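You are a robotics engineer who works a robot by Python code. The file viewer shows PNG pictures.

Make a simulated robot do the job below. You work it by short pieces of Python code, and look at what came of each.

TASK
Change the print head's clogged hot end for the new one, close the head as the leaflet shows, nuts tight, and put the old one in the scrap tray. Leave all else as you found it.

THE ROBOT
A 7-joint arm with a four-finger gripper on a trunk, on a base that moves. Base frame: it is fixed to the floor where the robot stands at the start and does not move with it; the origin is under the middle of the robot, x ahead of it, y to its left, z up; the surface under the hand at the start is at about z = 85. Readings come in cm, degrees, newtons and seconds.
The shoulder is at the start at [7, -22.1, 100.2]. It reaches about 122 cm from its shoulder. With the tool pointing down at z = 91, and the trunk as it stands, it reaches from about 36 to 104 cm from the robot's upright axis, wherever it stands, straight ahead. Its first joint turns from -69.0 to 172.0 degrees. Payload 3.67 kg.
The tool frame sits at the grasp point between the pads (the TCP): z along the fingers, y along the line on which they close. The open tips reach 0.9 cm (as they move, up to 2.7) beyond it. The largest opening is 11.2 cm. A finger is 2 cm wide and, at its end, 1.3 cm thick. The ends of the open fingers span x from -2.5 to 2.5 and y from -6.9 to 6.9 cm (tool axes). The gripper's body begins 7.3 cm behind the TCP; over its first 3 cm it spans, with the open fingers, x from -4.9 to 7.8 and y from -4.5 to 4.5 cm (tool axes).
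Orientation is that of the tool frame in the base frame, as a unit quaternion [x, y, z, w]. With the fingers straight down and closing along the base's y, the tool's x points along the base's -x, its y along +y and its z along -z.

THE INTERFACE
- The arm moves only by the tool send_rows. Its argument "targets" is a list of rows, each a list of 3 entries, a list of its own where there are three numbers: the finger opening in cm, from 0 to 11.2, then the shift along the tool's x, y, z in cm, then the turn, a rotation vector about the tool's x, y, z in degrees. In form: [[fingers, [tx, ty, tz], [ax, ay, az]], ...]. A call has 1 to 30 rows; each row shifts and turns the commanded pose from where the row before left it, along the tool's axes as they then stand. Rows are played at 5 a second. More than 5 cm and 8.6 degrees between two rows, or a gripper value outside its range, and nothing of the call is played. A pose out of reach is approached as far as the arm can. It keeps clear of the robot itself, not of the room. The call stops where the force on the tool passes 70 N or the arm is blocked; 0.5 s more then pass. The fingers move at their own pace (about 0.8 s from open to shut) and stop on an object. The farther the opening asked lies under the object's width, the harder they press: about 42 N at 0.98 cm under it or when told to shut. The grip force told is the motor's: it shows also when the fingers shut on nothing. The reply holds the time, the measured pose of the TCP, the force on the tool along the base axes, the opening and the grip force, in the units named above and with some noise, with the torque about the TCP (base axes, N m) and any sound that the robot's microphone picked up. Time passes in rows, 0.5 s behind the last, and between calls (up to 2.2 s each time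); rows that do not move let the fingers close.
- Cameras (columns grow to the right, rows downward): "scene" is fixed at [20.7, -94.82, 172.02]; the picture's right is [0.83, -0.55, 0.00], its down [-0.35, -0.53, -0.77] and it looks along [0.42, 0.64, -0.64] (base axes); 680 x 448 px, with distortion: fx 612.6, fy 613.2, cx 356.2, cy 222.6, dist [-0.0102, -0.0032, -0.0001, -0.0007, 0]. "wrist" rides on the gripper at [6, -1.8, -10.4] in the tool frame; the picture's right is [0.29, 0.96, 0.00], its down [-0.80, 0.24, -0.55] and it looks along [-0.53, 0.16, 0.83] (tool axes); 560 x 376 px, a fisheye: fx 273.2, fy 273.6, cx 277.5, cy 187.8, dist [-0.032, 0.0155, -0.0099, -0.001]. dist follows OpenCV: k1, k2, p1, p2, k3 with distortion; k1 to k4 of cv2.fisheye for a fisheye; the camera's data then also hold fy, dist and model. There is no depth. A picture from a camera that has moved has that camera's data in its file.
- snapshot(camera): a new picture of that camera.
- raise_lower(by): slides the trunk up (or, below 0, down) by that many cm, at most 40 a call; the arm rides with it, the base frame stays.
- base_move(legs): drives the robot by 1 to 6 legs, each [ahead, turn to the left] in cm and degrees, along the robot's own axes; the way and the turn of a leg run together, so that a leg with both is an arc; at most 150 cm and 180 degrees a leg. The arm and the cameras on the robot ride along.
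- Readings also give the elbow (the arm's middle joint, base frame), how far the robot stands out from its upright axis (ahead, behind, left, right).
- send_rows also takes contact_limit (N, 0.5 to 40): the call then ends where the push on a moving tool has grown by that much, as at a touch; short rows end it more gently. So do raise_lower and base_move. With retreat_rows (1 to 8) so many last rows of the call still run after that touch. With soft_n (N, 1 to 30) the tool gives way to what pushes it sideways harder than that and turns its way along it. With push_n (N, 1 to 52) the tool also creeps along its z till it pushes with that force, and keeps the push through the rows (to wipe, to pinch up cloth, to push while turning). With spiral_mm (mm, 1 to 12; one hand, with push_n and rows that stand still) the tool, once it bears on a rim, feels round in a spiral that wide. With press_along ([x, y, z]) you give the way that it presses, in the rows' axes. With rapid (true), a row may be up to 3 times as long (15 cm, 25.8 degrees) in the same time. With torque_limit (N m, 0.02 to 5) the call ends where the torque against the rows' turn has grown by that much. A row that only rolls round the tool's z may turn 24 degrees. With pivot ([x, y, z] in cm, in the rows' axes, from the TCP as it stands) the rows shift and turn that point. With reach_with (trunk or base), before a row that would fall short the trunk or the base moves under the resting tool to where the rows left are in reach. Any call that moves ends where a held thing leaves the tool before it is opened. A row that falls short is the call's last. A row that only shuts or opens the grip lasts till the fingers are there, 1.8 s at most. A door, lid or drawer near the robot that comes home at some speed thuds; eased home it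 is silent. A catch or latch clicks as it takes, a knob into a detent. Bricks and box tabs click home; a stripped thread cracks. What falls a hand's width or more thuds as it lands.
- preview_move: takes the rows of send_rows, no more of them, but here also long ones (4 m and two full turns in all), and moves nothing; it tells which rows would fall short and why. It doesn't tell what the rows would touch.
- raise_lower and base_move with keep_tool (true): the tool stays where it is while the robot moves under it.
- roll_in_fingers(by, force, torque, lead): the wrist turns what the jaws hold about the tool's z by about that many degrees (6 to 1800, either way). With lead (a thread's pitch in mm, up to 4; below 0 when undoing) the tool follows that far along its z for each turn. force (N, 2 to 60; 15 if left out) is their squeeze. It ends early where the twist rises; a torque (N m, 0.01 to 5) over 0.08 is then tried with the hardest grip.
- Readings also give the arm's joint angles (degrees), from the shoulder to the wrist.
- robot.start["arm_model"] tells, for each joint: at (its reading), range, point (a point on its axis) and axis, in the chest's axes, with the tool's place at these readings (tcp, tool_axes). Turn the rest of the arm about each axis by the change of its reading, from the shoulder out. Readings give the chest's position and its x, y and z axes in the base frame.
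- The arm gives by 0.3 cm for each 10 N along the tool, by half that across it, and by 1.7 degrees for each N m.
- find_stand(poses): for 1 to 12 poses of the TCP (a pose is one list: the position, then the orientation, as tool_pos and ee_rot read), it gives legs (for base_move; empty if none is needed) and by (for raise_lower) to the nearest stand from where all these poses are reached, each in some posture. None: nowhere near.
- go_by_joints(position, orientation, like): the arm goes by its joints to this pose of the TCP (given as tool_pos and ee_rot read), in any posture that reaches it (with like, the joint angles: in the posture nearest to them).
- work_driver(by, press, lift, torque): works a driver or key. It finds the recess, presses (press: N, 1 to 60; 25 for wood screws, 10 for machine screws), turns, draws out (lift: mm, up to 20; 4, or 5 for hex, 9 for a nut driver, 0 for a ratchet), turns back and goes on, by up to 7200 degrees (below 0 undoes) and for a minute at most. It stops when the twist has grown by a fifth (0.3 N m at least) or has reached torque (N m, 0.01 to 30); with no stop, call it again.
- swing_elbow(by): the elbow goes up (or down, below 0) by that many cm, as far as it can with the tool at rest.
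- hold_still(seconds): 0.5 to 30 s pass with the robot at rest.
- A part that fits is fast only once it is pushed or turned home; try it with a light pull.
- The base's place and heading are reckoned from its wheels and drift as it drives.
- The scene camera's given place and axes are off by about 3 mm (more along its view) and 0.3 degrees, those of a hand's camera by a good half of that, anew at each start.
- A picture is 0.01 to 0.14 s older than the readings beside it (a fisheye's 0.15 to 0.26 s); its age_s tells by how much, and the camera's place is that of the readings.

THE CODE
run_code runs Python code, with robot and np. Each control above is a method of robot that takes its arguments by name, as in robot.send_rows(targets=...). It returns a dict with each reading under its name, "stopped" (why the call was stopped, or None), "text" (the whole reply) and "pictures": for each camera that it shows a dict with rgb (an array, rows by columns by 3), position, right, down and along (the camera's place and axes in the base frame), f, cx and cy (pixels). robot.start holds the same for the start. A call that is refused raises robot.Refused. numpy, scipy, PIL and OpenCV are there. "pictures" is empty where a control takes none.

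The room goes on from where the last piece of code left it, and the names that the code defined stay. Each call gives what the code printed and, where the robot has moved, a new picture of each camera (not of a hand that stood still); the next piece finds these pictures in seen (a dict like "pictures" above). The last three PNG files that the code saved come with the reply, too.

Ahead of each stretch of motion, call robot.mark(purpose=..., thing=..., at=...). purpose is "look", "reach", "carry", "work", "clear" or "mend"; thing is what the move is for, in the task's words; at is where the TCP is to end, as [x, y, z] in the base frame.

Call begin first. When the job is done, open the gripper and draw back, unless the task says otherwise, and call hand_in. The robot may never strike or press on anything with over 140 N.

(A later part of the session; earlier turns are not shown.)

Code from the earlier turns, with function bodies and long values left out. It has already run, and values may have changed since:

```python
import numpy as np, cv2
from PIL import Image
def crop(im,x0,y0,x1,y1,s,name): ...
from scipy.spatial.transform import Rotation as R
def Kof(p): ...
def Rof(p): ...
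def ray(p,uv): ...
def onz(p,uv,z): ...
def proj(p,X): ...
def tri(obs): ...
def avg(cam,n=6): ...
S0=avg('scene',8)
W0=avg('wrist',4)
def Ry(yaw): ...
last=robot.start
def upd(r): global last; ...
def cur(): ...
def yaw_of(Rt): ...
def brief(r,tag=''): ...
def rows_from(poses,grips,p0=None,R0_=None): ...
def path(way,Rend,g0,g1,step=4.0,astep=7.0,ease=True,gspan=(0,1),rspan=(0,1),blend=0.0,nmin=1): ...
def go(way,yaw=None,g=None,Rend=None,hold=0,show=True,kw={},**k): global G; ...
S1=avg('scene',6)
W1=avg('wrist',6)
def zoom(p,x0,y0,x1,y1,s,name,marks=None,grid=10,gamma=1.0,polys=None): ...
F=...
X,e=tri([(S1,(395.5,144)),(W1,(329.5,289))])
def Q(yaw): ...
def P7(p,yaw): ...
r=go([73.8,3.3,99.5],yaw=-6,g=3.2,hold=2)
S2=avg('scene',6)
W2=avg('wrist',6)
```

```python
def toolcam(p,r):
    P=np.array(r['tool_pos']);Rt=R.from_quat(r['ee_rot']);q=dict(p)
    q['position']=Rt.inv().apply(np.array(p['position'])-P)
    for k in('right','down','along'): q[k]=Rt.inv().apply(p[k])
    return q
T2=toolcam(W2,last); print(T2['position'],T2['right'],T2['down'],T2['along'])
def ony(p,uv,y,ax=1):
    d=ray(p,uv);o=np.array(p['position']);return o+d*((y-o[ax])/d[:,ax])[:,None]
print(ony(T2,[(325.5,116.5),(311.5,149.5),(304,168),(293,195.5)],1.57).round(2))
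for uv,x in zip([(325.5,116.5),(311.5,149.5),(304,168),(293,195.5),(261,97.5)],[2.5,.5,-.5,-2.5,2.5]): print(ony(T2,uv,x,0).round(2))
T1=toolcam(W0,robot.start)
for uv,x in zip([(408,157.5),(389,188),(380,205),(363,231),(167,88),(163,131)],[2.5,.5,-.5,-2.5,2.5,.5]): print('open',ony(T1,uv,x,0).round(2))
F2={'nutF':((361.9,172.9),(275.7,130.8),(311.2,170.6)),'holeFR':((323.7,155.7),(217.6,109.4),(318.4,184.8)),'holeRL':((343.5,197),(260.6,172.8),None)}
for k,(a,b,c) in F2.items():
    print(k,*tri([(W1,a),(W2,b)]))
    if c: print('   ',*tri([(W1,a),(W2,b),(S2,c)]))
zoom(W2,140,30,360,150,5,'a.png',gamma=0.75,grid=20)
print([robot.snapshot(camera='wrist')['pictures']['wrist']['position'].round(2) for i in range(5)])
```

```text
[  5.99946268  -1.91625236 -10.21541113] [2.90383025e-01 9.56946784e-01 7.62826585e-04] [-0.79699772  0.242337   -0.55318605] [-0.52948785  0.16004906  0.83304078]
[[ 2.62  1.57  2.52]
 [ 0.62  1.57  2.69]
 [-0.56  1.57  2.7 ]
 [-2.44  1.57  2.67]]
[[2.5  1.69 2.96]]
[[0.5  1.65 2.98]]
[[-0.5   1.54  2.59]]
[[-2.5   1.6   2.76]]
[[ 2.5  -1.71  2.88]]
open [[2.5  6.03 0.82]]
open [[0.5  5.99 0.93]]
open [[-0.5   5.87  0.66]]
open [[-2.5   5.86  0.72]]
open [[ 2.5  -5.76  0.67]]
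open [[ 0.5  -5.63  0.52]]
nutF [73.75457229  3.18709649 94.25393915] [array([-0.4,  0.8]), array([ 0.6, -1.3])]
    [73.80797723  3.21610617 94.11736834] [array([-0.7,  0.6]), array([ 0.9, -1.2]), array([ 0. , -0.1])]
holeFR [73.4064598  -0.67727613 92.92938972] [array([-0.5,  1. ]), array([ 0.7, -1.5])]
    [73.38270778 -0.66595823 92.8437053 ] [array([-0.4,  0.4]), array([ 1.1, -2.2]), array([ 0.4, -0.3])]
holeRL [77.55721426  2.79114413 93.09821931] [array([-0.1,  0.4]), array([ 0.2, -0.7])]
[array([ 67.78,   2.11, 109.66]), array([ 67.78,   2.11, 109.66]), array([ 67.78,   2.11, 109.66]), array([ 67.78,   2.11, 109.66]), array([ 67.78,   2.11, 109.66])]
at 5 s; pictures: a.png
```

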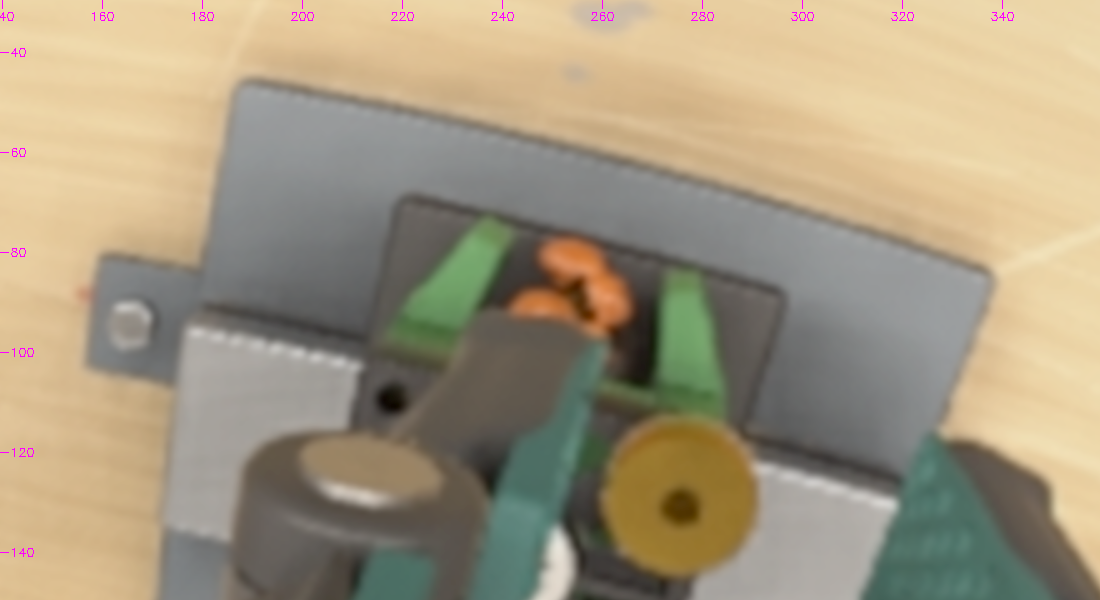

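```python
s=robot.snapshot(camera='wrist'); print({k:v for k,v in s.items() if k!='pictures'})
print(last['pictures'].keys())
for c in last['pictures']: print({k:v for k,v in last['pictures'][c].items() if k!='rgb'})
print({k:v for k,v in seen['wrist'].items() if k!='rgb'})
print({k:v for k,v in s['pictures']['wrist'].items() if k!='rgb'})
for i in range(3):
    r=robot.hold_still(seconds=0.5); brief(r); print(r['ee_rot'],robot.snapshot(camera='wrist')['pictures']['wrist']['position'])
upd(r)
```

```text
{'stopped': None, 'text': 'taken', 'taken': ''}
dict_keys([])
{'position': array([ 67.78,   2.11, 109.66]), 'right': array([-1.875e-01,  9.823e-01,  7.000e-04]), 'down': array([0.817 , 0.1556, 0.5552]), 'along': array([ 0.5452,  0.1047, -0.8317]), 'f': 273.2, 'cx': 277.5, 'cy': 187.8, 'fy': 273.6, 'dist': array([-0.032 ,  0.0155, -0.0099, -0.001 ]), 'model': 'fisheye', 'age_s': 0.176}
{'position': array([ 67.78,   2.11, 109.66]), 'right': array([-1.875e-01,  9.823e-01,  7.000e-04]), 'down': array([0.817 , 0.1556, 0.5552]), 'along': array([ 0.5452,  0.1047, -0.8317]), 'f': 273.2, 'cx': 277.5, 'cy': 187.8, 'fy': 273.6, 'dist': array([-0.032 ,  0.0155, -0.0099, -0.001 ]), 'model': 'fisheye', 'age_s': 0.176}
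 t 5.6 pos [73.94, 3.42, 99.49] yaw -6.1 tilt [0.1 0.1] F [-1.1, -0.7, 0.2] T [0.01, 0.02, -0.04] w 3.14 gf 0.0 stop None
[0.053, 0.999, 0.001, 0.001] [ 67.75   2.13 109.68]
 t 6.1 pos [73.95, 3.41, 99.49] yaw -6.1 tilt [0.1 0.1] F [-0.2, -0.1, 0.5] T [-0.01, 0.01, -0.01] w 3.14 gf 0.0 stop None
[0.053, 0.999, 0.001, 0.001] [ 67.75   2.12 109.68]
 t 6.6 pos [73.95, 3.41, 99.49] yaw -6.1 tilt [ 0.1 -0. ] F [-0.3, 0.1, -0.5] T [0.04, 0.02, -0.02] w 3.14 gf 0.1 stop None
[0.053, 0.999, 0.0, 0.001] [ 67.75   2.12 109.68]
at 7 s; pictures: scene, wrist
```

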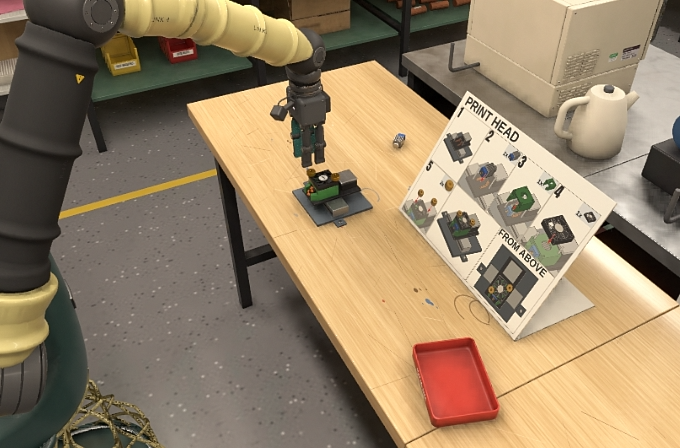

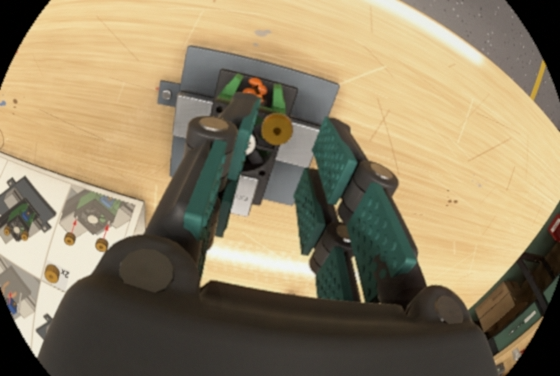

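```python
print(T1['position'],T1['right'],T1['down'],T1['along'])
T=toolcam(W1,dict(tool_pos=[68.78,-6.06,106.06],ee_rot=[0.049,0.999,-0.001,0.001]));print(T['position'],T['right'],T['down'],T['along'])
W2b=avg('wrist',6)
T=toolcam(W2b,last);print(T['position'],T['right'],T['down'],T['along'])
print(W0['position'],W1['position'])
zoom(W2b,170,90,400,300,5,'a.png',gamma=0.75,grid=20)
```

```text
[  6.00632798  -1.84201633 -10.4       ] [0.28991462 0.95702209 0.0013    ] [-0.79671741  0.24209392 -0.5538    ] [-0.53028194  0.15956088  0.8327    ]
[  6.11992951  -1.83920512 -10.24937009] [ 2.86824524e-01  9.57931009e-01 -1.20275809e-04] [-0.7976183   0.23874085 -0.55408451] [-0.530812    0.15895305  0.83251357]
[  6.00834855  -1.93769016 -10.20222057] [ 0.29038149  0.95694693 -0.00097836] [-0.79684796  0.24130895 -0.55388474] [-0.52980869  0.16165371  0.83257649]
[ 51.9  -46.96 119.77] [ 62.49  -7.27 116.3 ]
at 7 s; pictures: a.png
```

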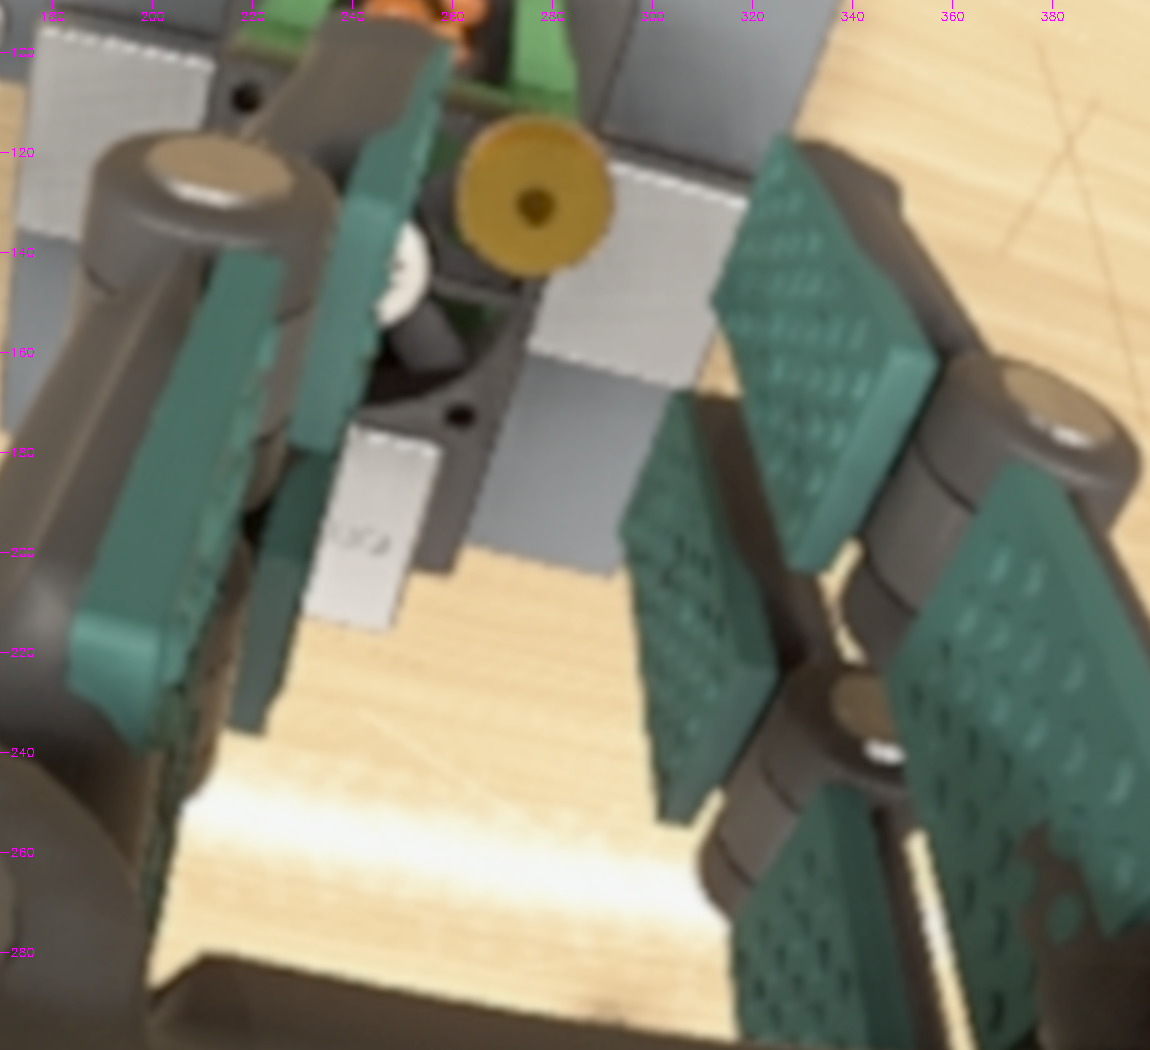

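```python
print(onz(W2b,(276.5,130.8),94.15))
robot.mark(purpose='reach',thing='front nut',at=[73.78,3.25,96.0])
r=go([73.78,3.25,96.0],yaw=-6,g=3.2,step=1.5,hold=1,kw=dict(contact_limit=6))
W3=avg('wrist',4);S3=avg('scene',4)
zoom(W3,170,60,400,270,5,'a.png',gamma=0.75,grid=20)
zoom(S3,270,130,385,235,8,'b.png',gamma=0.75)
T3=toolcam(W3,last);print(T3['position'])
```

```text
[[73.8592941   3.23222562 94.15      ]]
 t 8.6 pos [73.73, 3.23, 96.06] yaw -6.0 tilt [-0.2  0.4] F [-0.1, 0.1, -0.2] T [-0.01, -0.01, 0.01] w 3.14 gf 0.1 stop None
[  5.81528902  -2.06116474 -10.27715007]
at 9 s; pictures: scene, wrist, a.png, b.png
```

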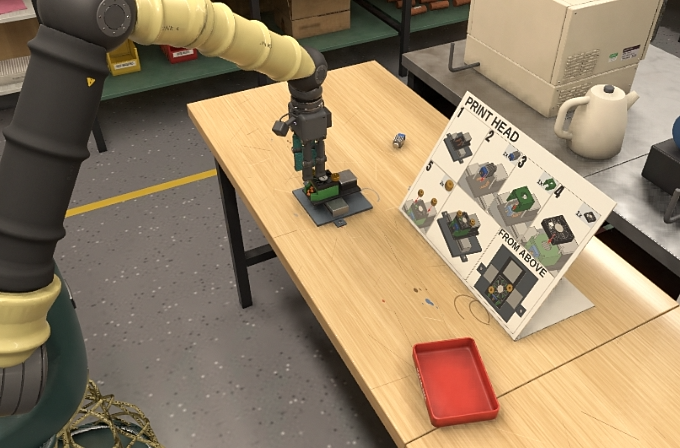

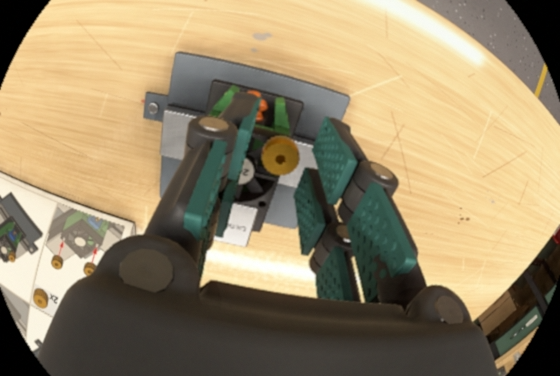

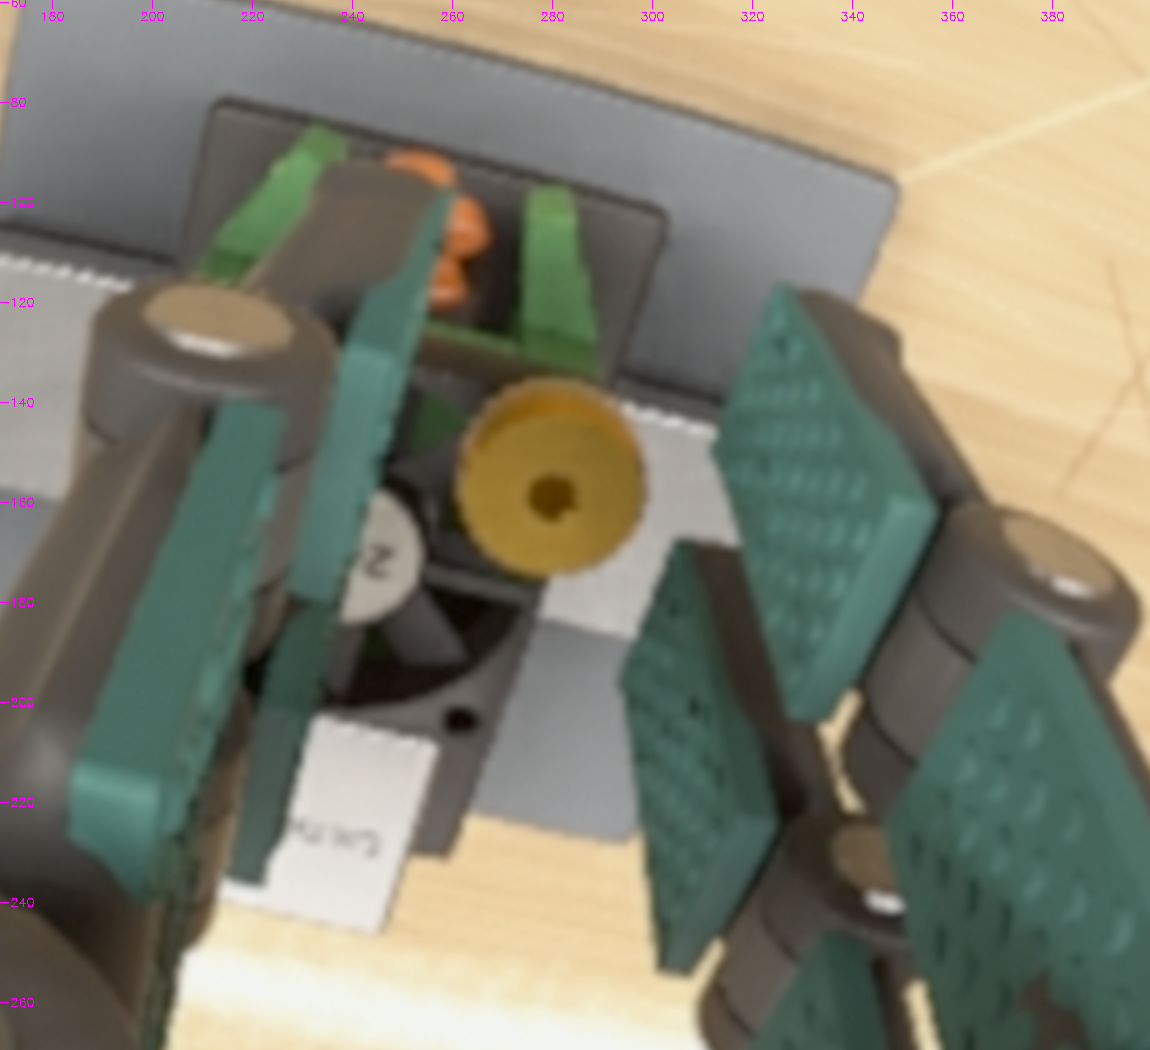

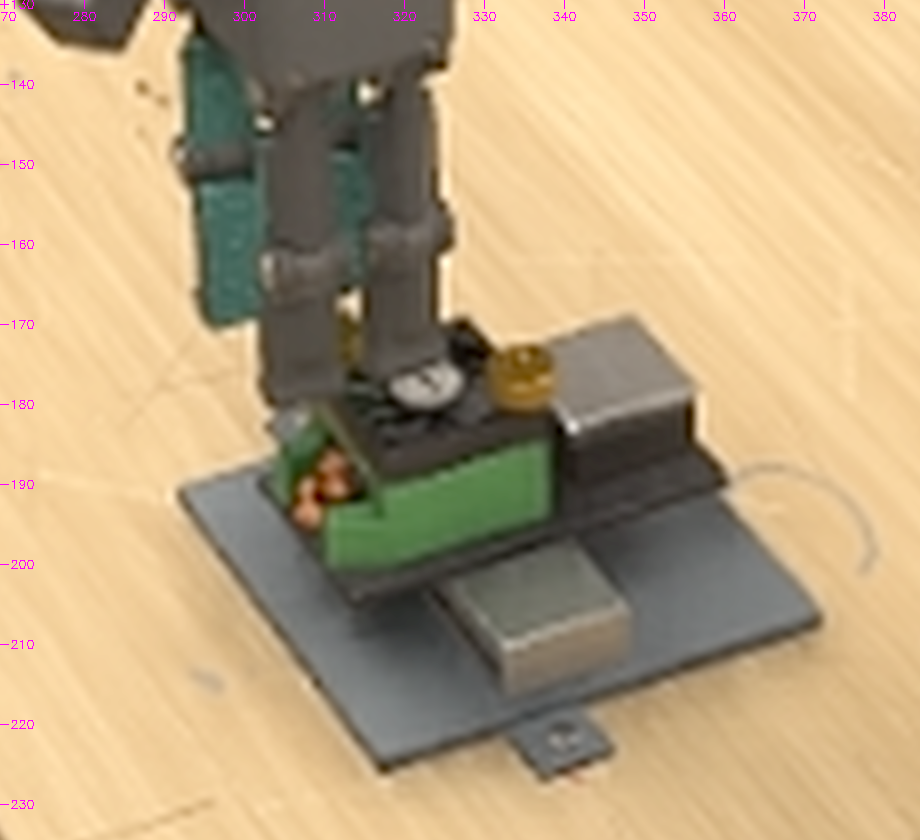

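```python
def fromtool(p,pos,quat,T):
    Rt=R.from_quat(quat);q=dict(p);q['position']=np.array(pos)+Rt.apply(T['position'])
    for k in('right','down','along'): q[k]=Rt.apply(T[k])
    return q
A1=fromtool(W1,[68.78,-6.06,106.06],[0.049,0.999,-0.001,0.001],T1)
A2=fromtool(W2b,[73.95,3.41,99.49],[0.053,0.999,0.0,0.001],T1)
A3=fromtool(W3,last['tool_pos'],last['ee_rot'],T1)
for nm,uvs in dict(nut=[(361.9,172.9),(276.5,130.8),(280,159)],RL=[(343.5,197),(261.5,172.6),(261.5,203.6)],mot=[(323,225),(247.5,215.5),(246,246)]).items():
    print(nm,'cam',*tri(list(zip([W1,W2b,W3],uvs))))
    print(nm,'tool',*tri(list(zip([A1,A2,A3],uvs))))
print(ony(T2,(280,159),1.85,2),ony(T2,(280,159),1.7,2),ony(T2,(280,159),2.0,2))
print(last['text'])
```

```text
nut cam [73.74579482  3.15729475 94.3406343 ] [array([-0.4,  1.1]), array([-0.9, -0.8]), array([ 1.8, -1.3])]
nut tool [73.94351318  3.34637286 94.03628625] [array([-0.2,  0.2]), array([ 0.7, -0.7]), array([-0.6,  0.5])]
RL cam [77.52246837  2.77250233 93.16608514] [array([-0.1,  0.5]), array([-1.1, -0.3]), array([ 1.4, -0.5])]
RL tool [77.8418084   2.95815913 92.82114946] [array([-0.1, -0. ]), array([ 0.5, -0.3]), array([-0.4,  0.4])]
mot cam [82.94147347  2.31688744 91.61412312] [array([0.1, 0. ]), array([-0.9,  0.2]), array([ 0.9, -0.3])]
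mot tool [83.35345102  2.48700177 91.30951092] [array([-0. , -0.2]), array([0.4, 0.2]), array([-0.5,  0.1])]
[[0.00938253 0.02199624 1.85      ]] [[ 0.0838526  -0.00210051  1.7       ]] [[-0.06508755  0.046093    2.        ]]
time_s: 8.6
tool_pos: [73.73, 3.23, 96.06]
ee_rot: [0.052, 0.999, 0.003, -0.002]
ft_force: [-0.1, 0.1, -0.2]
ft_torque: [-0.01, -0.01, 0.01]
grip_width: 3.14
finger_force: 0.1
joint angles: [150.5, -10.9, 17.5, 93.8, 1.1, -55.1, 26.0]
elbow: [35.41, -11.41, 142.59]
joints allow a turn about the tool's z of: [10.0, -240.0]
trunk travel left (down, up): [-45.0, 39.0]
robot x, y, heading: [-0.14, 0.2, -0.1]
stands out: [80.4, 28.0, 30.0, 30.0]
chest position: [0.03, 0.03, 100.16]
chest axes: [[1.0, 0.0, -0.0001], [0.0, 1.0, 0.0002], [0.0001, -0.0002, 1.0]]
at 9 s; pictures: none, as the robot has not moved
```

```python
TM=dict(T1)
def wr(n=4):
    p=avg('wrist',n); return fromtool(p,last['tool_pos'],last['ee_rot'],TM)
r=go([73.9,3.28,95.72],yaw=-6,g=3.2,step=1.5,kw=dict(contact_limit=5))
NF=np.array(last['tool_pos'])
robot.mark(purpose='work',thing='front nut',at=[73.9,3.28,96.5])
r=upd(robot.roll_in_fingers(by=-720,force=20,torque=0.4,lead=-0.7))
print(r['text'])
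W4=wr();S4=avg('scene',4)
zoom(W4,170,60,400,270,5,'a.png',gamma=0.75,grid=20)
zoom(S4,270,130,385,235,8,'b.png',gamma=0.75)
```

```text
t 9.3 pos [74.0, 3.35, 95.46] yaw -6.0 tilt [0.1 0.1] F [0.1, -0.1, -0.5] T [0.0, 0.0, -0.03] w 3.14 gf 0.0 stop None
time_s: 60.6
tool_pos: [74.24, 3.38, 95.74]
ee_rot: [0.998, -0.061, 0.006, 0.004]
ft_force: [-0.4, 0.3, 0.4]
mean force: [-0.13, 0.3, 0.17]
ft_torque: [-0.05, -0.01, -0.02]
grip_width: 2.85
finger_force: 0.0
joint angles: [133.6, 13.9, 49.8, 93.7, -46.5, -67.6, -117.8]
elbow: [45.73, -32.0, 133.81]
trunk travel left (down, up): [-45.0, 39.0]
robot x, y, heading: [-0.14, 0.2, -0.1]
stands out: [82.9, 28.0, 30.0, 41.0]
chest position: [0.04, 0.02, 100.2]
chest axes: [[1.0, 0.0, -0.0002], [0.0, 1.0, 0.0002], [0.0002, -0.0002, 1.0]]
fingers rolled: -720.0
strokes: 5
at 61 s; pictures: scene, wrist, a.png, b.png
```

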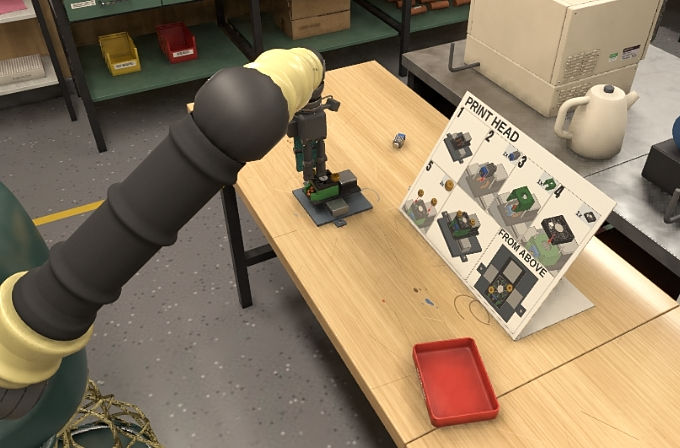

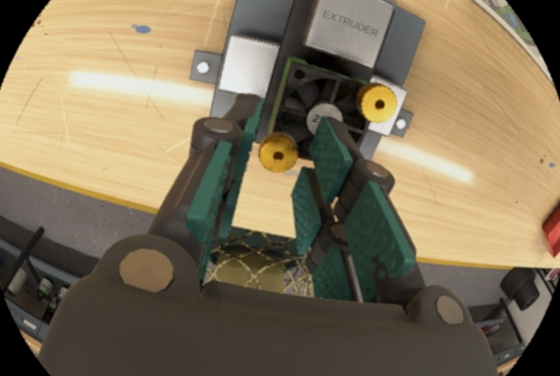

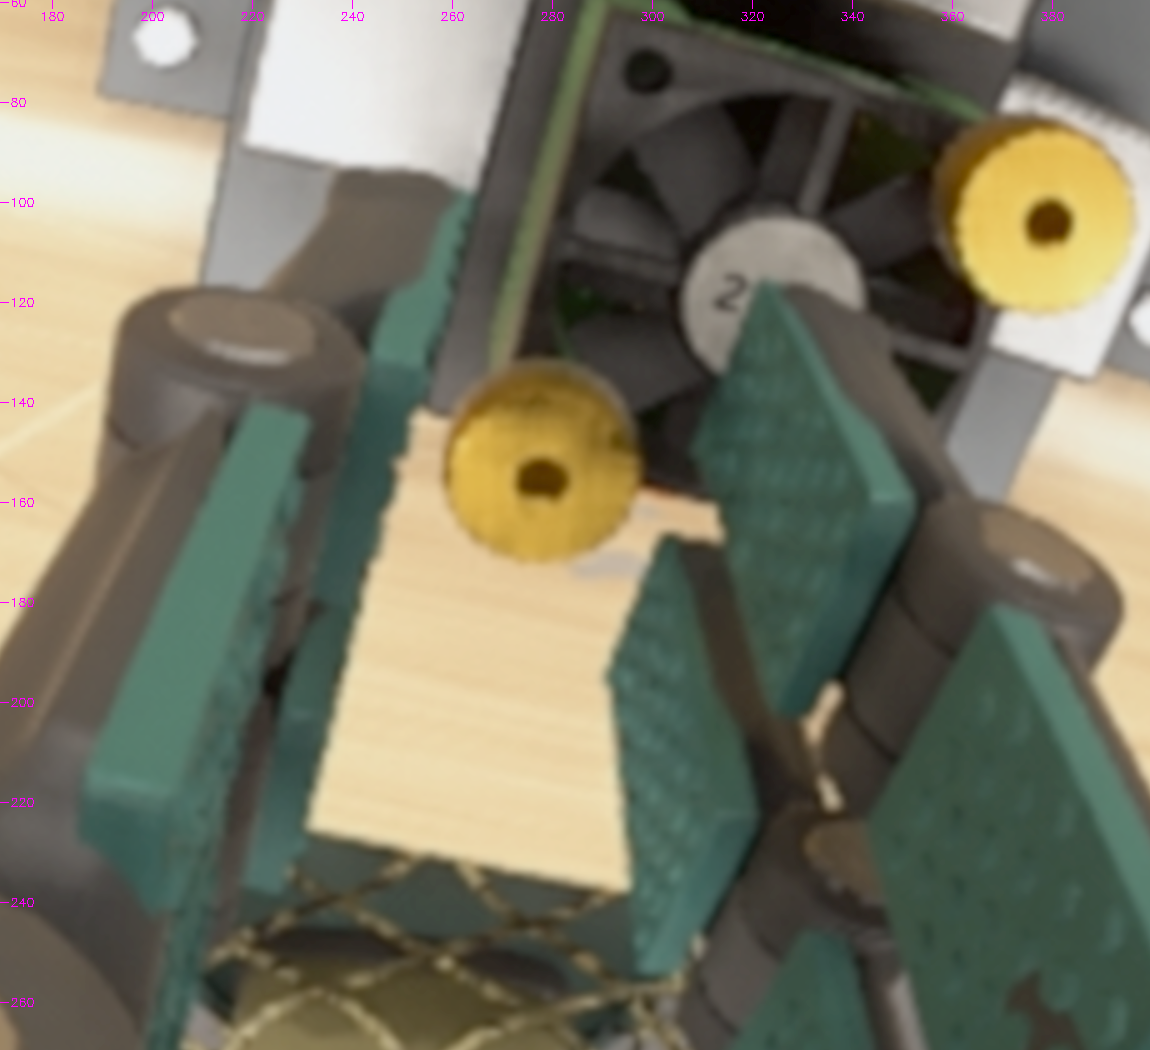

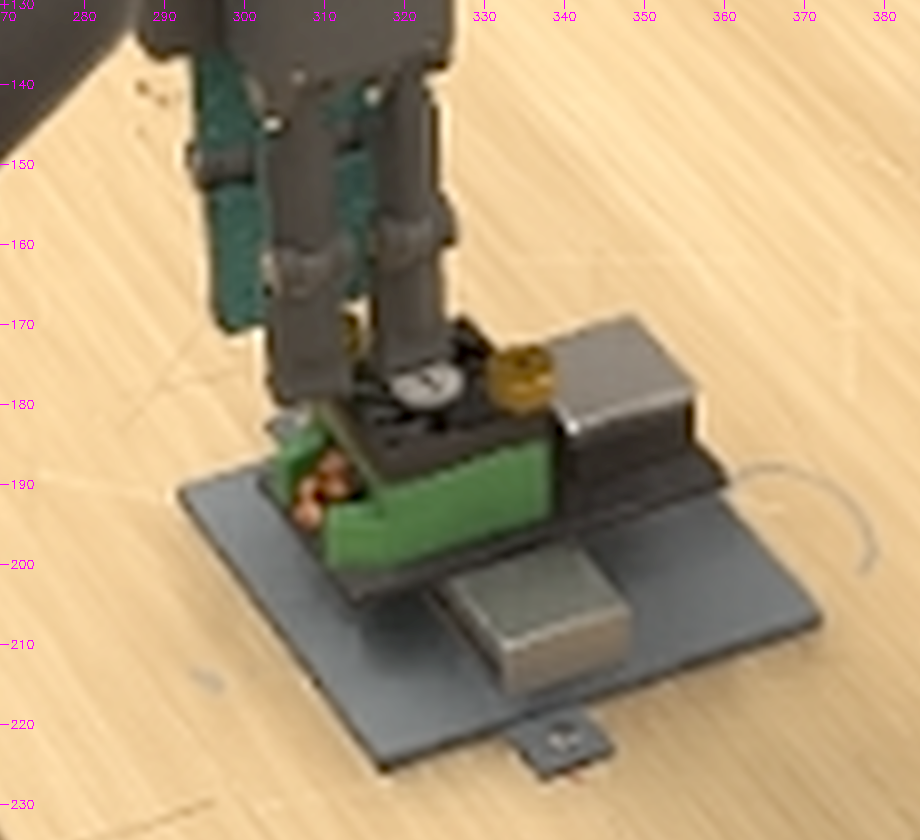

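```python
zoom(W4,180,0,430,150,4.6,'a.png',gamma=0.75,grid=20)
zoom(W3,130,40,370,200,4.6,'b.png',gamma=0.75,grid=20)
print(tri([(A1,(343.5,197)),(A2,(261.5,172.6)),(A3,(261.5,203.6)),(W4,(299.2,73.6))]))
print(tri([(A1,(310.9,195.2)),(W4,(379.3,104))]))
print(tri([(A3,(280,159)),(W4,(277.7,155.5))]))
```

```text
(array([78.25117794,  3.03971254, 92.24589626]), [array([-1.6,  0. ]), array([1.1, 0.6]), array([0.2, 0.3]), array([-1.5,  1.5])])
(array([77.88099442, -0.95264026, 93.63067011]), [array([-1.2,  0.7]), array([-2.6,  1. ])])
(array([74.16368342,  3.39924555, 93.55133932]), [array([-0.5,  0. ]), array([-0.5,  0. ])])
at 61 s; pictures: a.png, b.png
```

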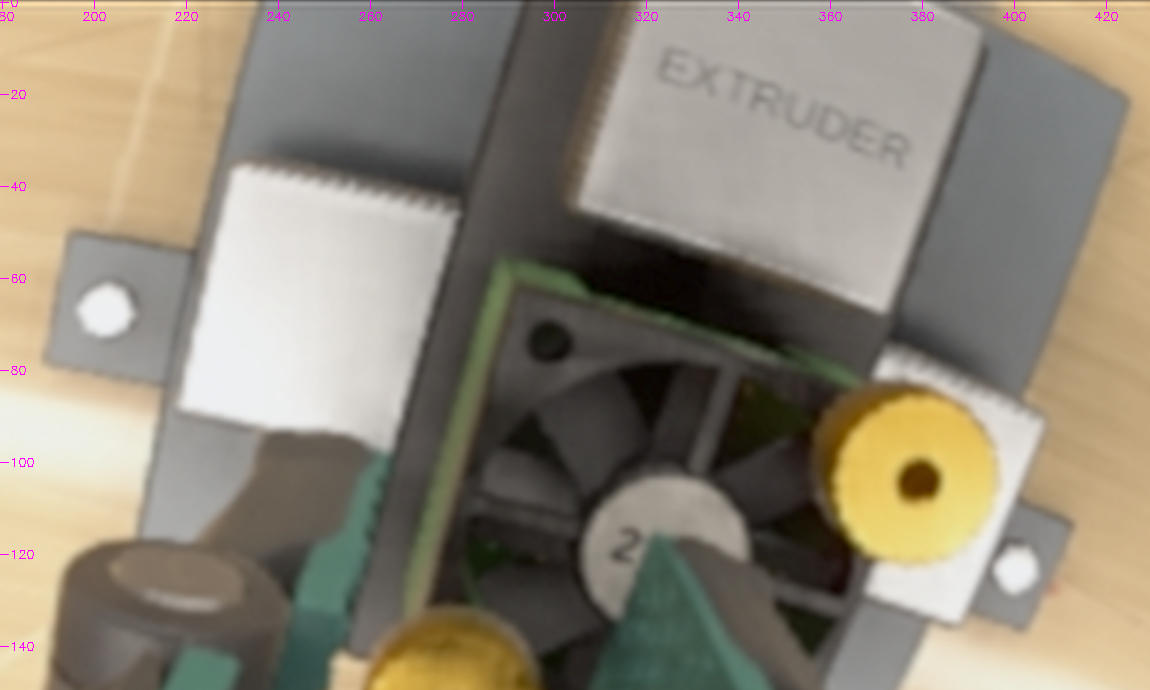

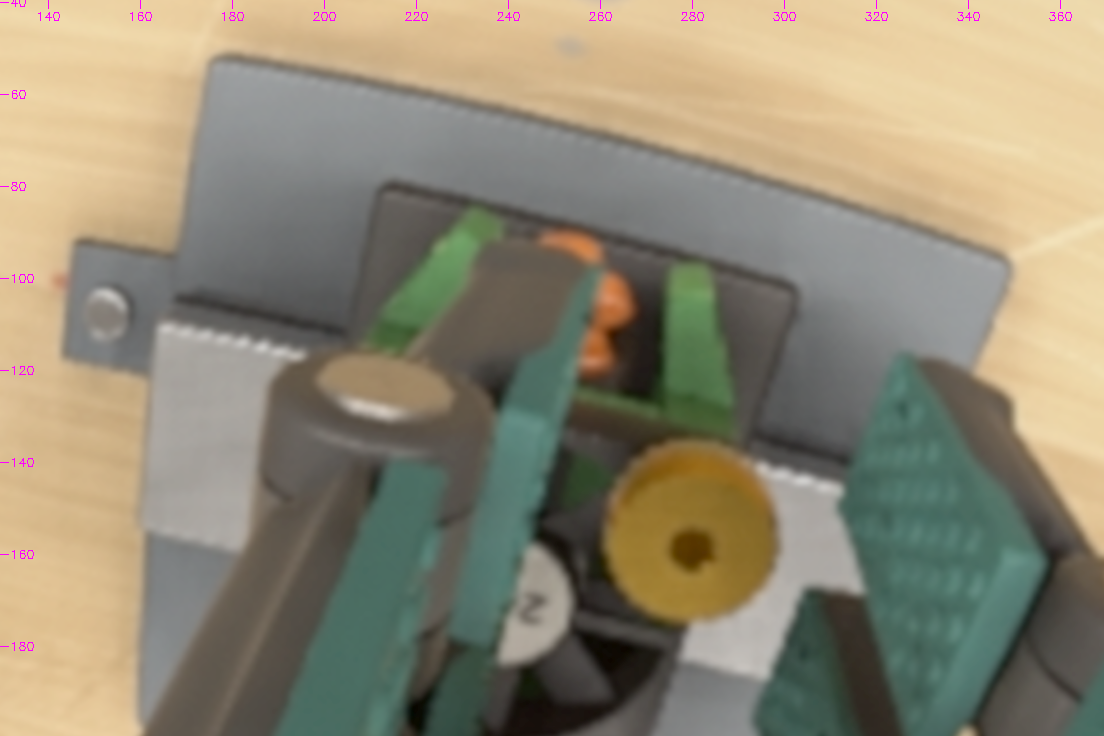

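```python
from scipy.optimize import least_squares
V={'1':(W1,[68.78,-6.06,106.06],[0.049,0.999,-0.001,0.001]),'2':(W2b,[73.95,3.41,99.49],[0.053,0.999,0.0,0.001]),
   '3':(W3,[73.73,3.23,96.06],[0.052,0.999,0.003,-0.002]),'4':(W4,last['tool_pos'],last['ee_rot'])}
raw4=robot.snapshot(camera='wrist')['pictures']['wrist']; print(toolcam(raw4,last)['position'])
RAW={'1':W1,'2':W2b,'3':W3,'4':raw4}
OBS={'scrR':{'1':(261.2,131.8),'2':(166.3,94.3),'3':(152.7,107.6),'4':(400.3,123),'S':(340,221.8)},
'scrL':{'1':(380,167.3),'4':(202.5,66.8)},
'holeRL':{'1':(343.5,197),'2':(261.5,172.6),'3':(261.5,203.6),'4':(299,73.6)},
'nutR':{'1':(310.9,195.2),'4':(379.3,104),'S':(335.3,173.7)},
'nutF':{'1':(361.9,172.9),'2':(276.5,130.8),'3':(280,159),'S':(310.8,170.6)},
'holeFR':{'1':(323.7,155.7),'2':(218.6,109),'S':(318.4,184.8)},
'plFR':{'1':(283.5,96.3),'2':(187.7,45),'3':(175.5,51.5),'S':(317.5,224.8)},
'plFL':{'1':(387.8,132),'2':(338.8,84),'3':(350,96.5),'S':(291.5,190.8)},
'plRR':{'1':(253.3,193.2),'4':(425,21),'S':(372.3,206.3)},
'carFR':{'1':(314.5,121.5),'2':(220.2,68.5),'3':(212.5,78.7),'S':(314,203.5)},
'carFL':{'1':(365.3,137.5),'2':(297.2,87.8),'3':(303,101.5)},
'railRR':{'1':(268.5,164),'3':(160.3,154),'4':(406.5,90),'S':(348,205.5)},
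'motRL':{'1':(323,225),'2':(247.5,215.5),'3':(246,246),'S':(348.5,169)},
'hub':{'1':(334.5,177.4),'4':(324.3,119.5),'S':(322.7,177.3)}}
FING=[((325.5,116.5),2.5,1),((311.5,149.5),.5,1),((304,168),-.5,1),((293,195.5),-2.5,1),((261,97.5),2.5,-1)]
def pert(p,d):
    q=dict(p);q['position']=np.array(p['position'])+d[:3];Rr=R.from_rotvec(np.radians(d[3:6]))
    for k in('right','down','along'): q[k]=Rr.apply(p[k])
    return q
def ba(mode,sp=0.05,sr=0.08,verbose=True):
    names=list(OBS);vs=list(V)
    def cams(x):
        Tm=pert(T1,x[:6]);C={'S':pert(S1,x[6:12])}
        for i,v in enumerate(vs):
            p,pos,q=V[v]
            if mode=='cam':
                Rc=R.from_matrix(Rof(RAW[v]).T@Rof(T1)); pos=RAW[v]['position']-Rc.apply(T1['position']); q=Rc.as_quat()
            d=x[14+6*i:20+6*i]
            C[v]=fromtool(p,np.array(pos)+d[:3],(R.from_rotvec(np.radians(d[3:]))*R.from_quat(q)).as_quat(),Tm)
        return Tm,C
    n0=14+6*len(vs)
    def res(x):
        Tm,C=cams(x);o=[x[:3]/0.15,x[3:6]/0.17,x[6:9]/0.35,x[9:12]/0.3,[(x[12]-2.6)/0.12,(x[13]-1.6)/0.08]]
        for i in range(len(vs)): o+=[x[14+6*i:17+6*i]/sp,x[17+6*i:20+6*i]/sr]
        for uv,fx,sy in FING: o.append((proj(Tm,[fx,sy*x[13],x[12]])[0]-uv)/1.2)
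        for j,nm in enumerate(names):
            for v,uv in OBS[nm].items(): o.append((proj(C[v],x[n0+3*j:n0+3*j+3])[0]-uv)/0.5)
        return np.concatenate(o)
    x0=np.zeros(n0);x0[12:14]=2.6,1.6;_,C=cams(x0)
    x0=np.r_[x0,np.concatenate([tri([(C[v],uv) for v,uv in OBS[n].items()])[0] for n in names])]
    s=least_squares(res,x0,loss='soft_l1');x=s.x
    print(mode,'cost',round(s.cost,1),'mount',x[:6].round(2),'scene',x[6:12].round(2),'tip',x[12:14].round(2))
    print(x[14:n0].reshape(-1,6).round(2))
    P={n:x[n0+3*j:n0+3*j+3] for j,n in enumerate(names)}
    if verbose:
        for n in P: print('  ',n,P[n].round(2))
    return cams(x),P
o1=ba('tool');o2=ba('cam')
```

```text
[  5.91007975  -1.74296066 -10.27003143]
tool cost 14.0 mount [-0.17  0.02  0.23 -0.06 -0.01  0.04] scene [ 0.01 -0.04 -0.03 -0.12 -0.11 -0.08] tip [2.48 1.61]
[[ 0.01 -0.04  0.   -0.02  0.01 -0.01]
 [-0.02  0.05  0.02  0.02 -0.    0.  ]
 [ 0.06 -0.   -0.03  0.   -0.   -0.  ]
 [-0.04  0.    0.01 -0.01  0.   -0.  ]]
   scrR [75.22 -6.96 85.76]
   scrL [76.79  9.4  85.81]
   holeRL [78.18  3.01 92.38]
   nutR [77.8  -0.96 93.71]
   nutF [74.22  3.4  93.64]
   holeFR [73.79 -0.59 92.42]
   plFR [70.4  -5.23 85.81]
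   plFL [71.68  8.53 85.88]
   plRR [84.23 -6.53 85.81]
   carFR [71.75 -1.52 88.5 ]
   carFL [72.3   4.67 88.42]
   railRR [78.31 -5.42 87.82]
   motRL [83.65  2.53 90.96]
   hub [76.01  1.22 92.38]
cam cost 17.3 mount [-0.13  0.04  0.2  -0.02 -0.07  0.09] scene [ 0.   -0.03 -0.05 -0.13 -0.05 -0.12] tip [2.49 1.62]
[[ 0.08 -0.11  0.   -0.03 -0.01 -0.01]
 [ 0.01  0.01  0.04  0.01 -0.01 -0.02]
 [-0.03  0.13 -0.06  0.01  0.01  0.01]
 [-0.03 -0.01  0.01 -0.01 -0.   -0.  ]]
   scrR [75.17 -7.02 85.69]
   scrL [76.78  9.29 85.77]
   holeRL [78.13  2.91 92.31]
   nutR [77.75 -1.05 93.64]
   nutF [74.17  3.29 93.63]
   holeFR [73.75 -0.67 92.36]
   plFR [70.36 -5.29 85.74]
   plFL [71.67  8.41 85.86]
   plRR [84.16 -6.63 85.75]
   carFR [71.72 -1.6  88.45]
   carFL [72.27  4.56 88.44]
   railRR [78.25 -5.5  87.76]
   motRL [83.59  2.41 90.89]
   hub [75.97  1.13 92.32]
at 61 s; pictures: none, as the robot has not moved
```

```python
(TMa,Ca),Pa=o1;(TMb,Cb),Pb=o2
TM=pert(T1,np.array([-0.15,0.03,0.22,-0.04,-0.04,0.06]))
SD=np.array([0,-0.04,-0.04,-0.12,-0.08,-0.1])
def wr(n=4):
    p=avg('wrist',n)
    Rc=R.from_matrix(Rof(p).T@Rof(T1)); pc=p['position']-Rc.apply(T1['position'])
    pt=np.array(last['tool_pos'])
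    q=fromtool(p,0.4*pc+0.6*pt,Rc.as_quat(),TM); q['tcp']=0.4*pc+0.6*pt; q['dcam']=pc-pt; q['Rt']=Rc
    return q
def sc(n=4): return pert(avg('scene',n),SD)
W4=wr(); print(W4['dcam'])
for z in (93.6,93.8,94.0): print(onz(W4,(277.7,155.5),z))
r=upd(robot.send_rows(targets=[[2.85,[0,0,0.35],[0,0,0]]],contact_limit=5)); brief(r)
r=upd(robot.roll_in_fingers(by=-1800,force=20,torque=0.4,lead=-0.7))
print(r['text']);brief(r)
W5=wr();S5=sc()
zoom(W5,170,60,400,270,5,'a.png',gamma=0.75,grid=20)
zoom(S5,270,130,385,235,8,'b.png',gamma=0.75)
```

```text
[-0.09151558 -0.07871899 -0.13989879]
[[74.13139602  3.35571081 93.6       ]]
[[74.22827916  3.37449638 93.8       ]]
[[74.32516231  3.39328195 94.        ]]
 t 61.3 pos [74.25, 3.29, 95.42] yaw 173.0 tilt [ 0.7 -0.5] F [-1.1, -0.2, -0.2] T [-0.01, 0.03, 0.0] w 2.85 gf 0.1 stop None
time_s: 114.5
tool_pos: [73.99, 3.4, 96.0]
ee_rot: [0.971, 0.238, 0.011, 0.008]
ft_force: [-0.3, -0.7, -1.0]
ft_torque: [-0.02, 0.01, -0.02]
grip_width: 1.64
finger_force: 41.4
joint angles: [126.4, 19.1, 61.2, 94.2, -57.4, -74.9, -145.6]
elbow: [48.63, -36.06, 128.73]
trunk travel left (down, up): [-45.0, 39.0]
robot x, y, heading: [-0.14, 0.2, -0.1]
stands out: [80.6, 28.0, 30.0, 45.2]
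chest position: [-0.04, -0.1, 100.25]
chest axes: [[1.0, 0.0, -0.0002], [0.0, 1.0, 0.0003], [0.0002, -0.0003, 1.0]]
fingers rolled: -760.0
strokes: 5
stopped: it has come off its thread and is still held
 t 114.5 pos [73.99, 3.4, 96.0] yaw -152.5 tilt [ 1.4 -0.6] F [-0.3, -0.7, -1.0] T [-0.02, 0.01, -0.02] w 1.64 gf 41.4 stop it has come off its thread and is still held
at 115 s; pictures: scene, wrist, a.png, b.png
```

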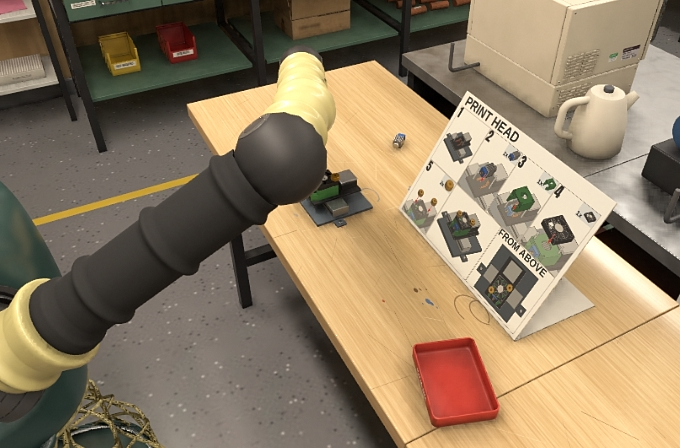

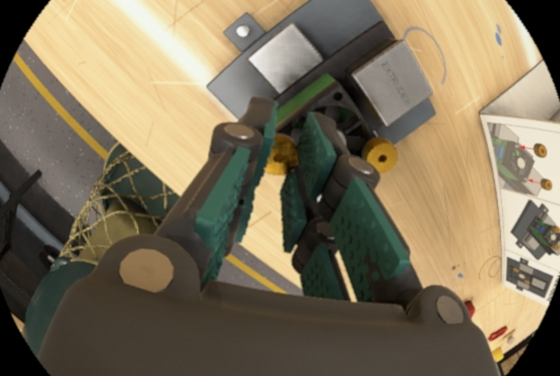

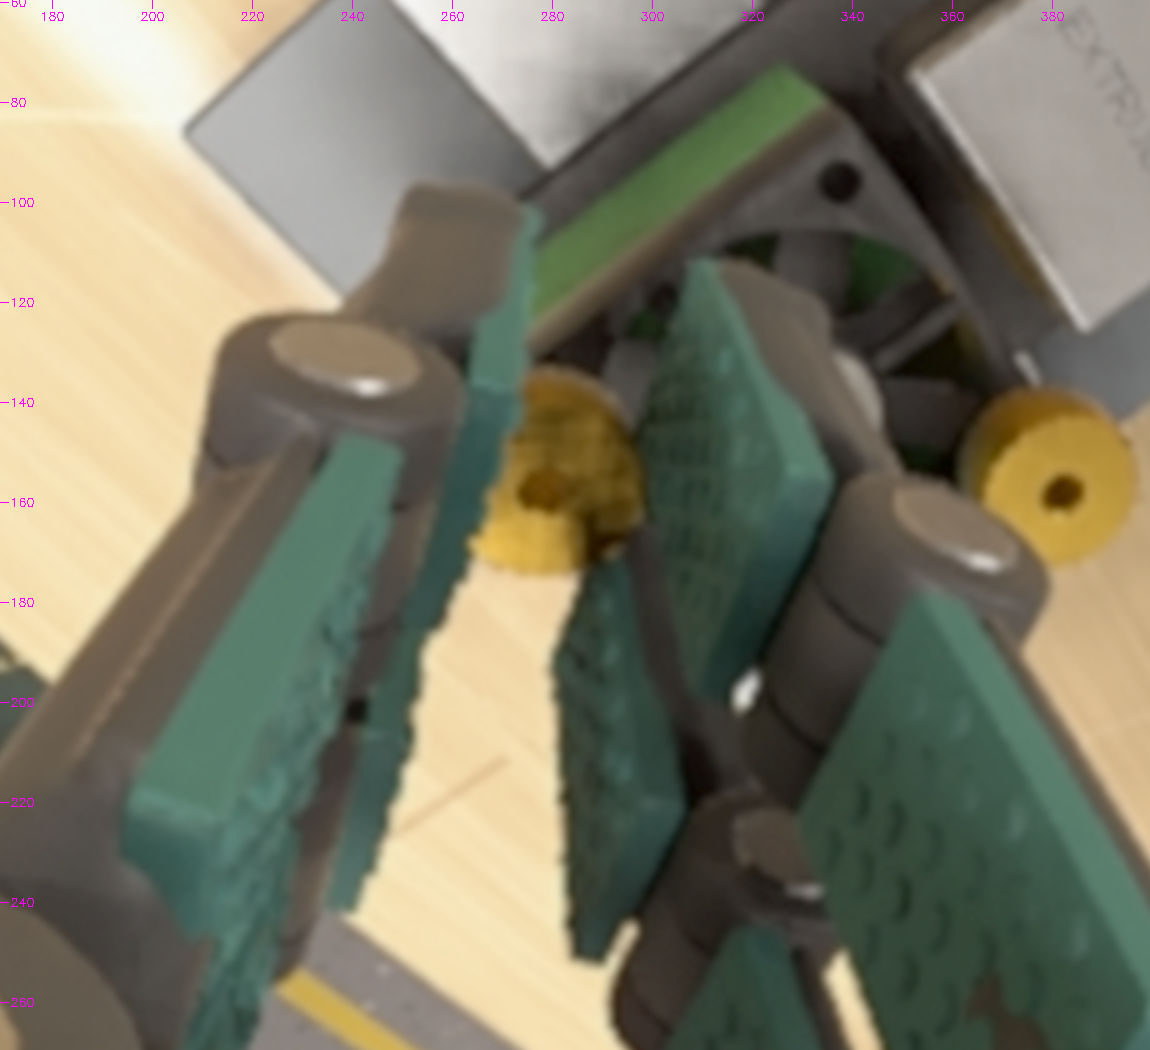

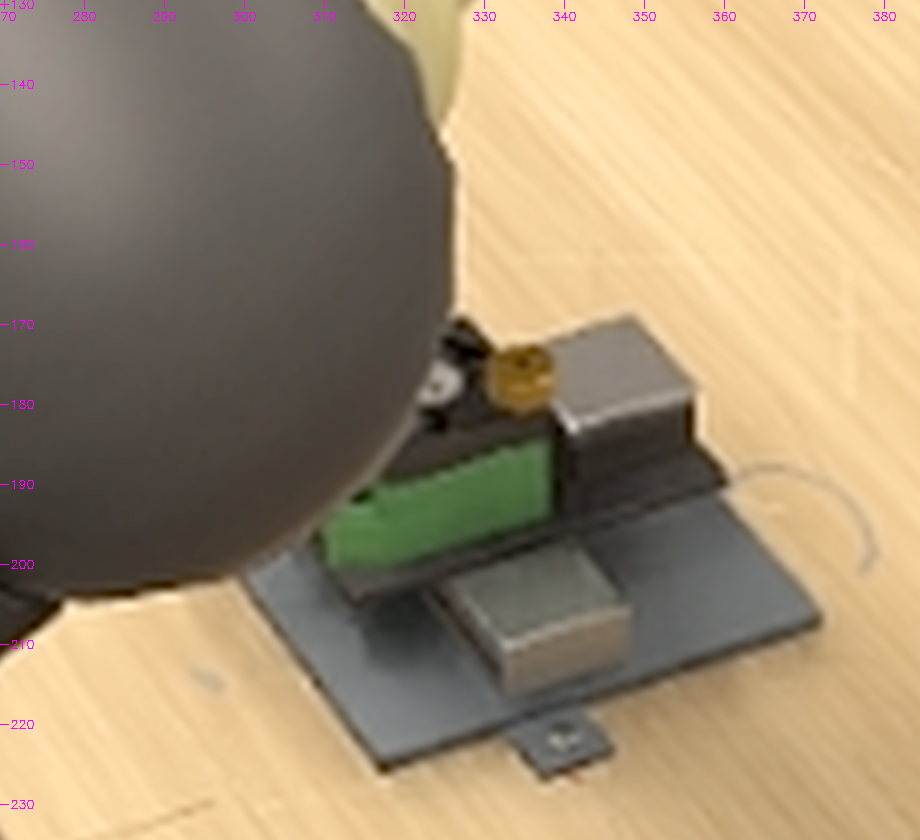

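```python
print(onz(S5,(400,207),85.4), W5['dcam'])
print('nut in tool',ony(TM,(277.5,157.5),1.75,2))
G=0.0
robot.mark(purpose='carry',thing='front nut',at=[69,-13,88.3])
r=go([[74.0,3.4,99.5],[69,-13,98],[69,-13,89.6]],yaw=100,g=0,blend=2.5,rspan=(0.08,0.95),astep=8)
W6=wr();S6=sc()
zoom(W6,170,60,400,270,5,'a.png',gamma=0.75,grid=20)
zoom(S6,270,130,420,280,7,'b.png',gamma=0.75)
```

```text
[[89.47382918 -9.86193863 85.4       ]] [-0.11502242 -0.06958485  0.00750004]
nut in tool [[-0.04846695 -0.04004616  1.75      ]]
 t 119.4 pos [69.15, -12.88, 89.39] yaw 99.9 tilt [-0.1 -0.2] F [0.2, 0.4, -0.8] T [0.0, -0.02, -0.02] w 1.64 gf 41.8 stop None
at 119 s; pictures: scene, wrist, a.png, b.png
```

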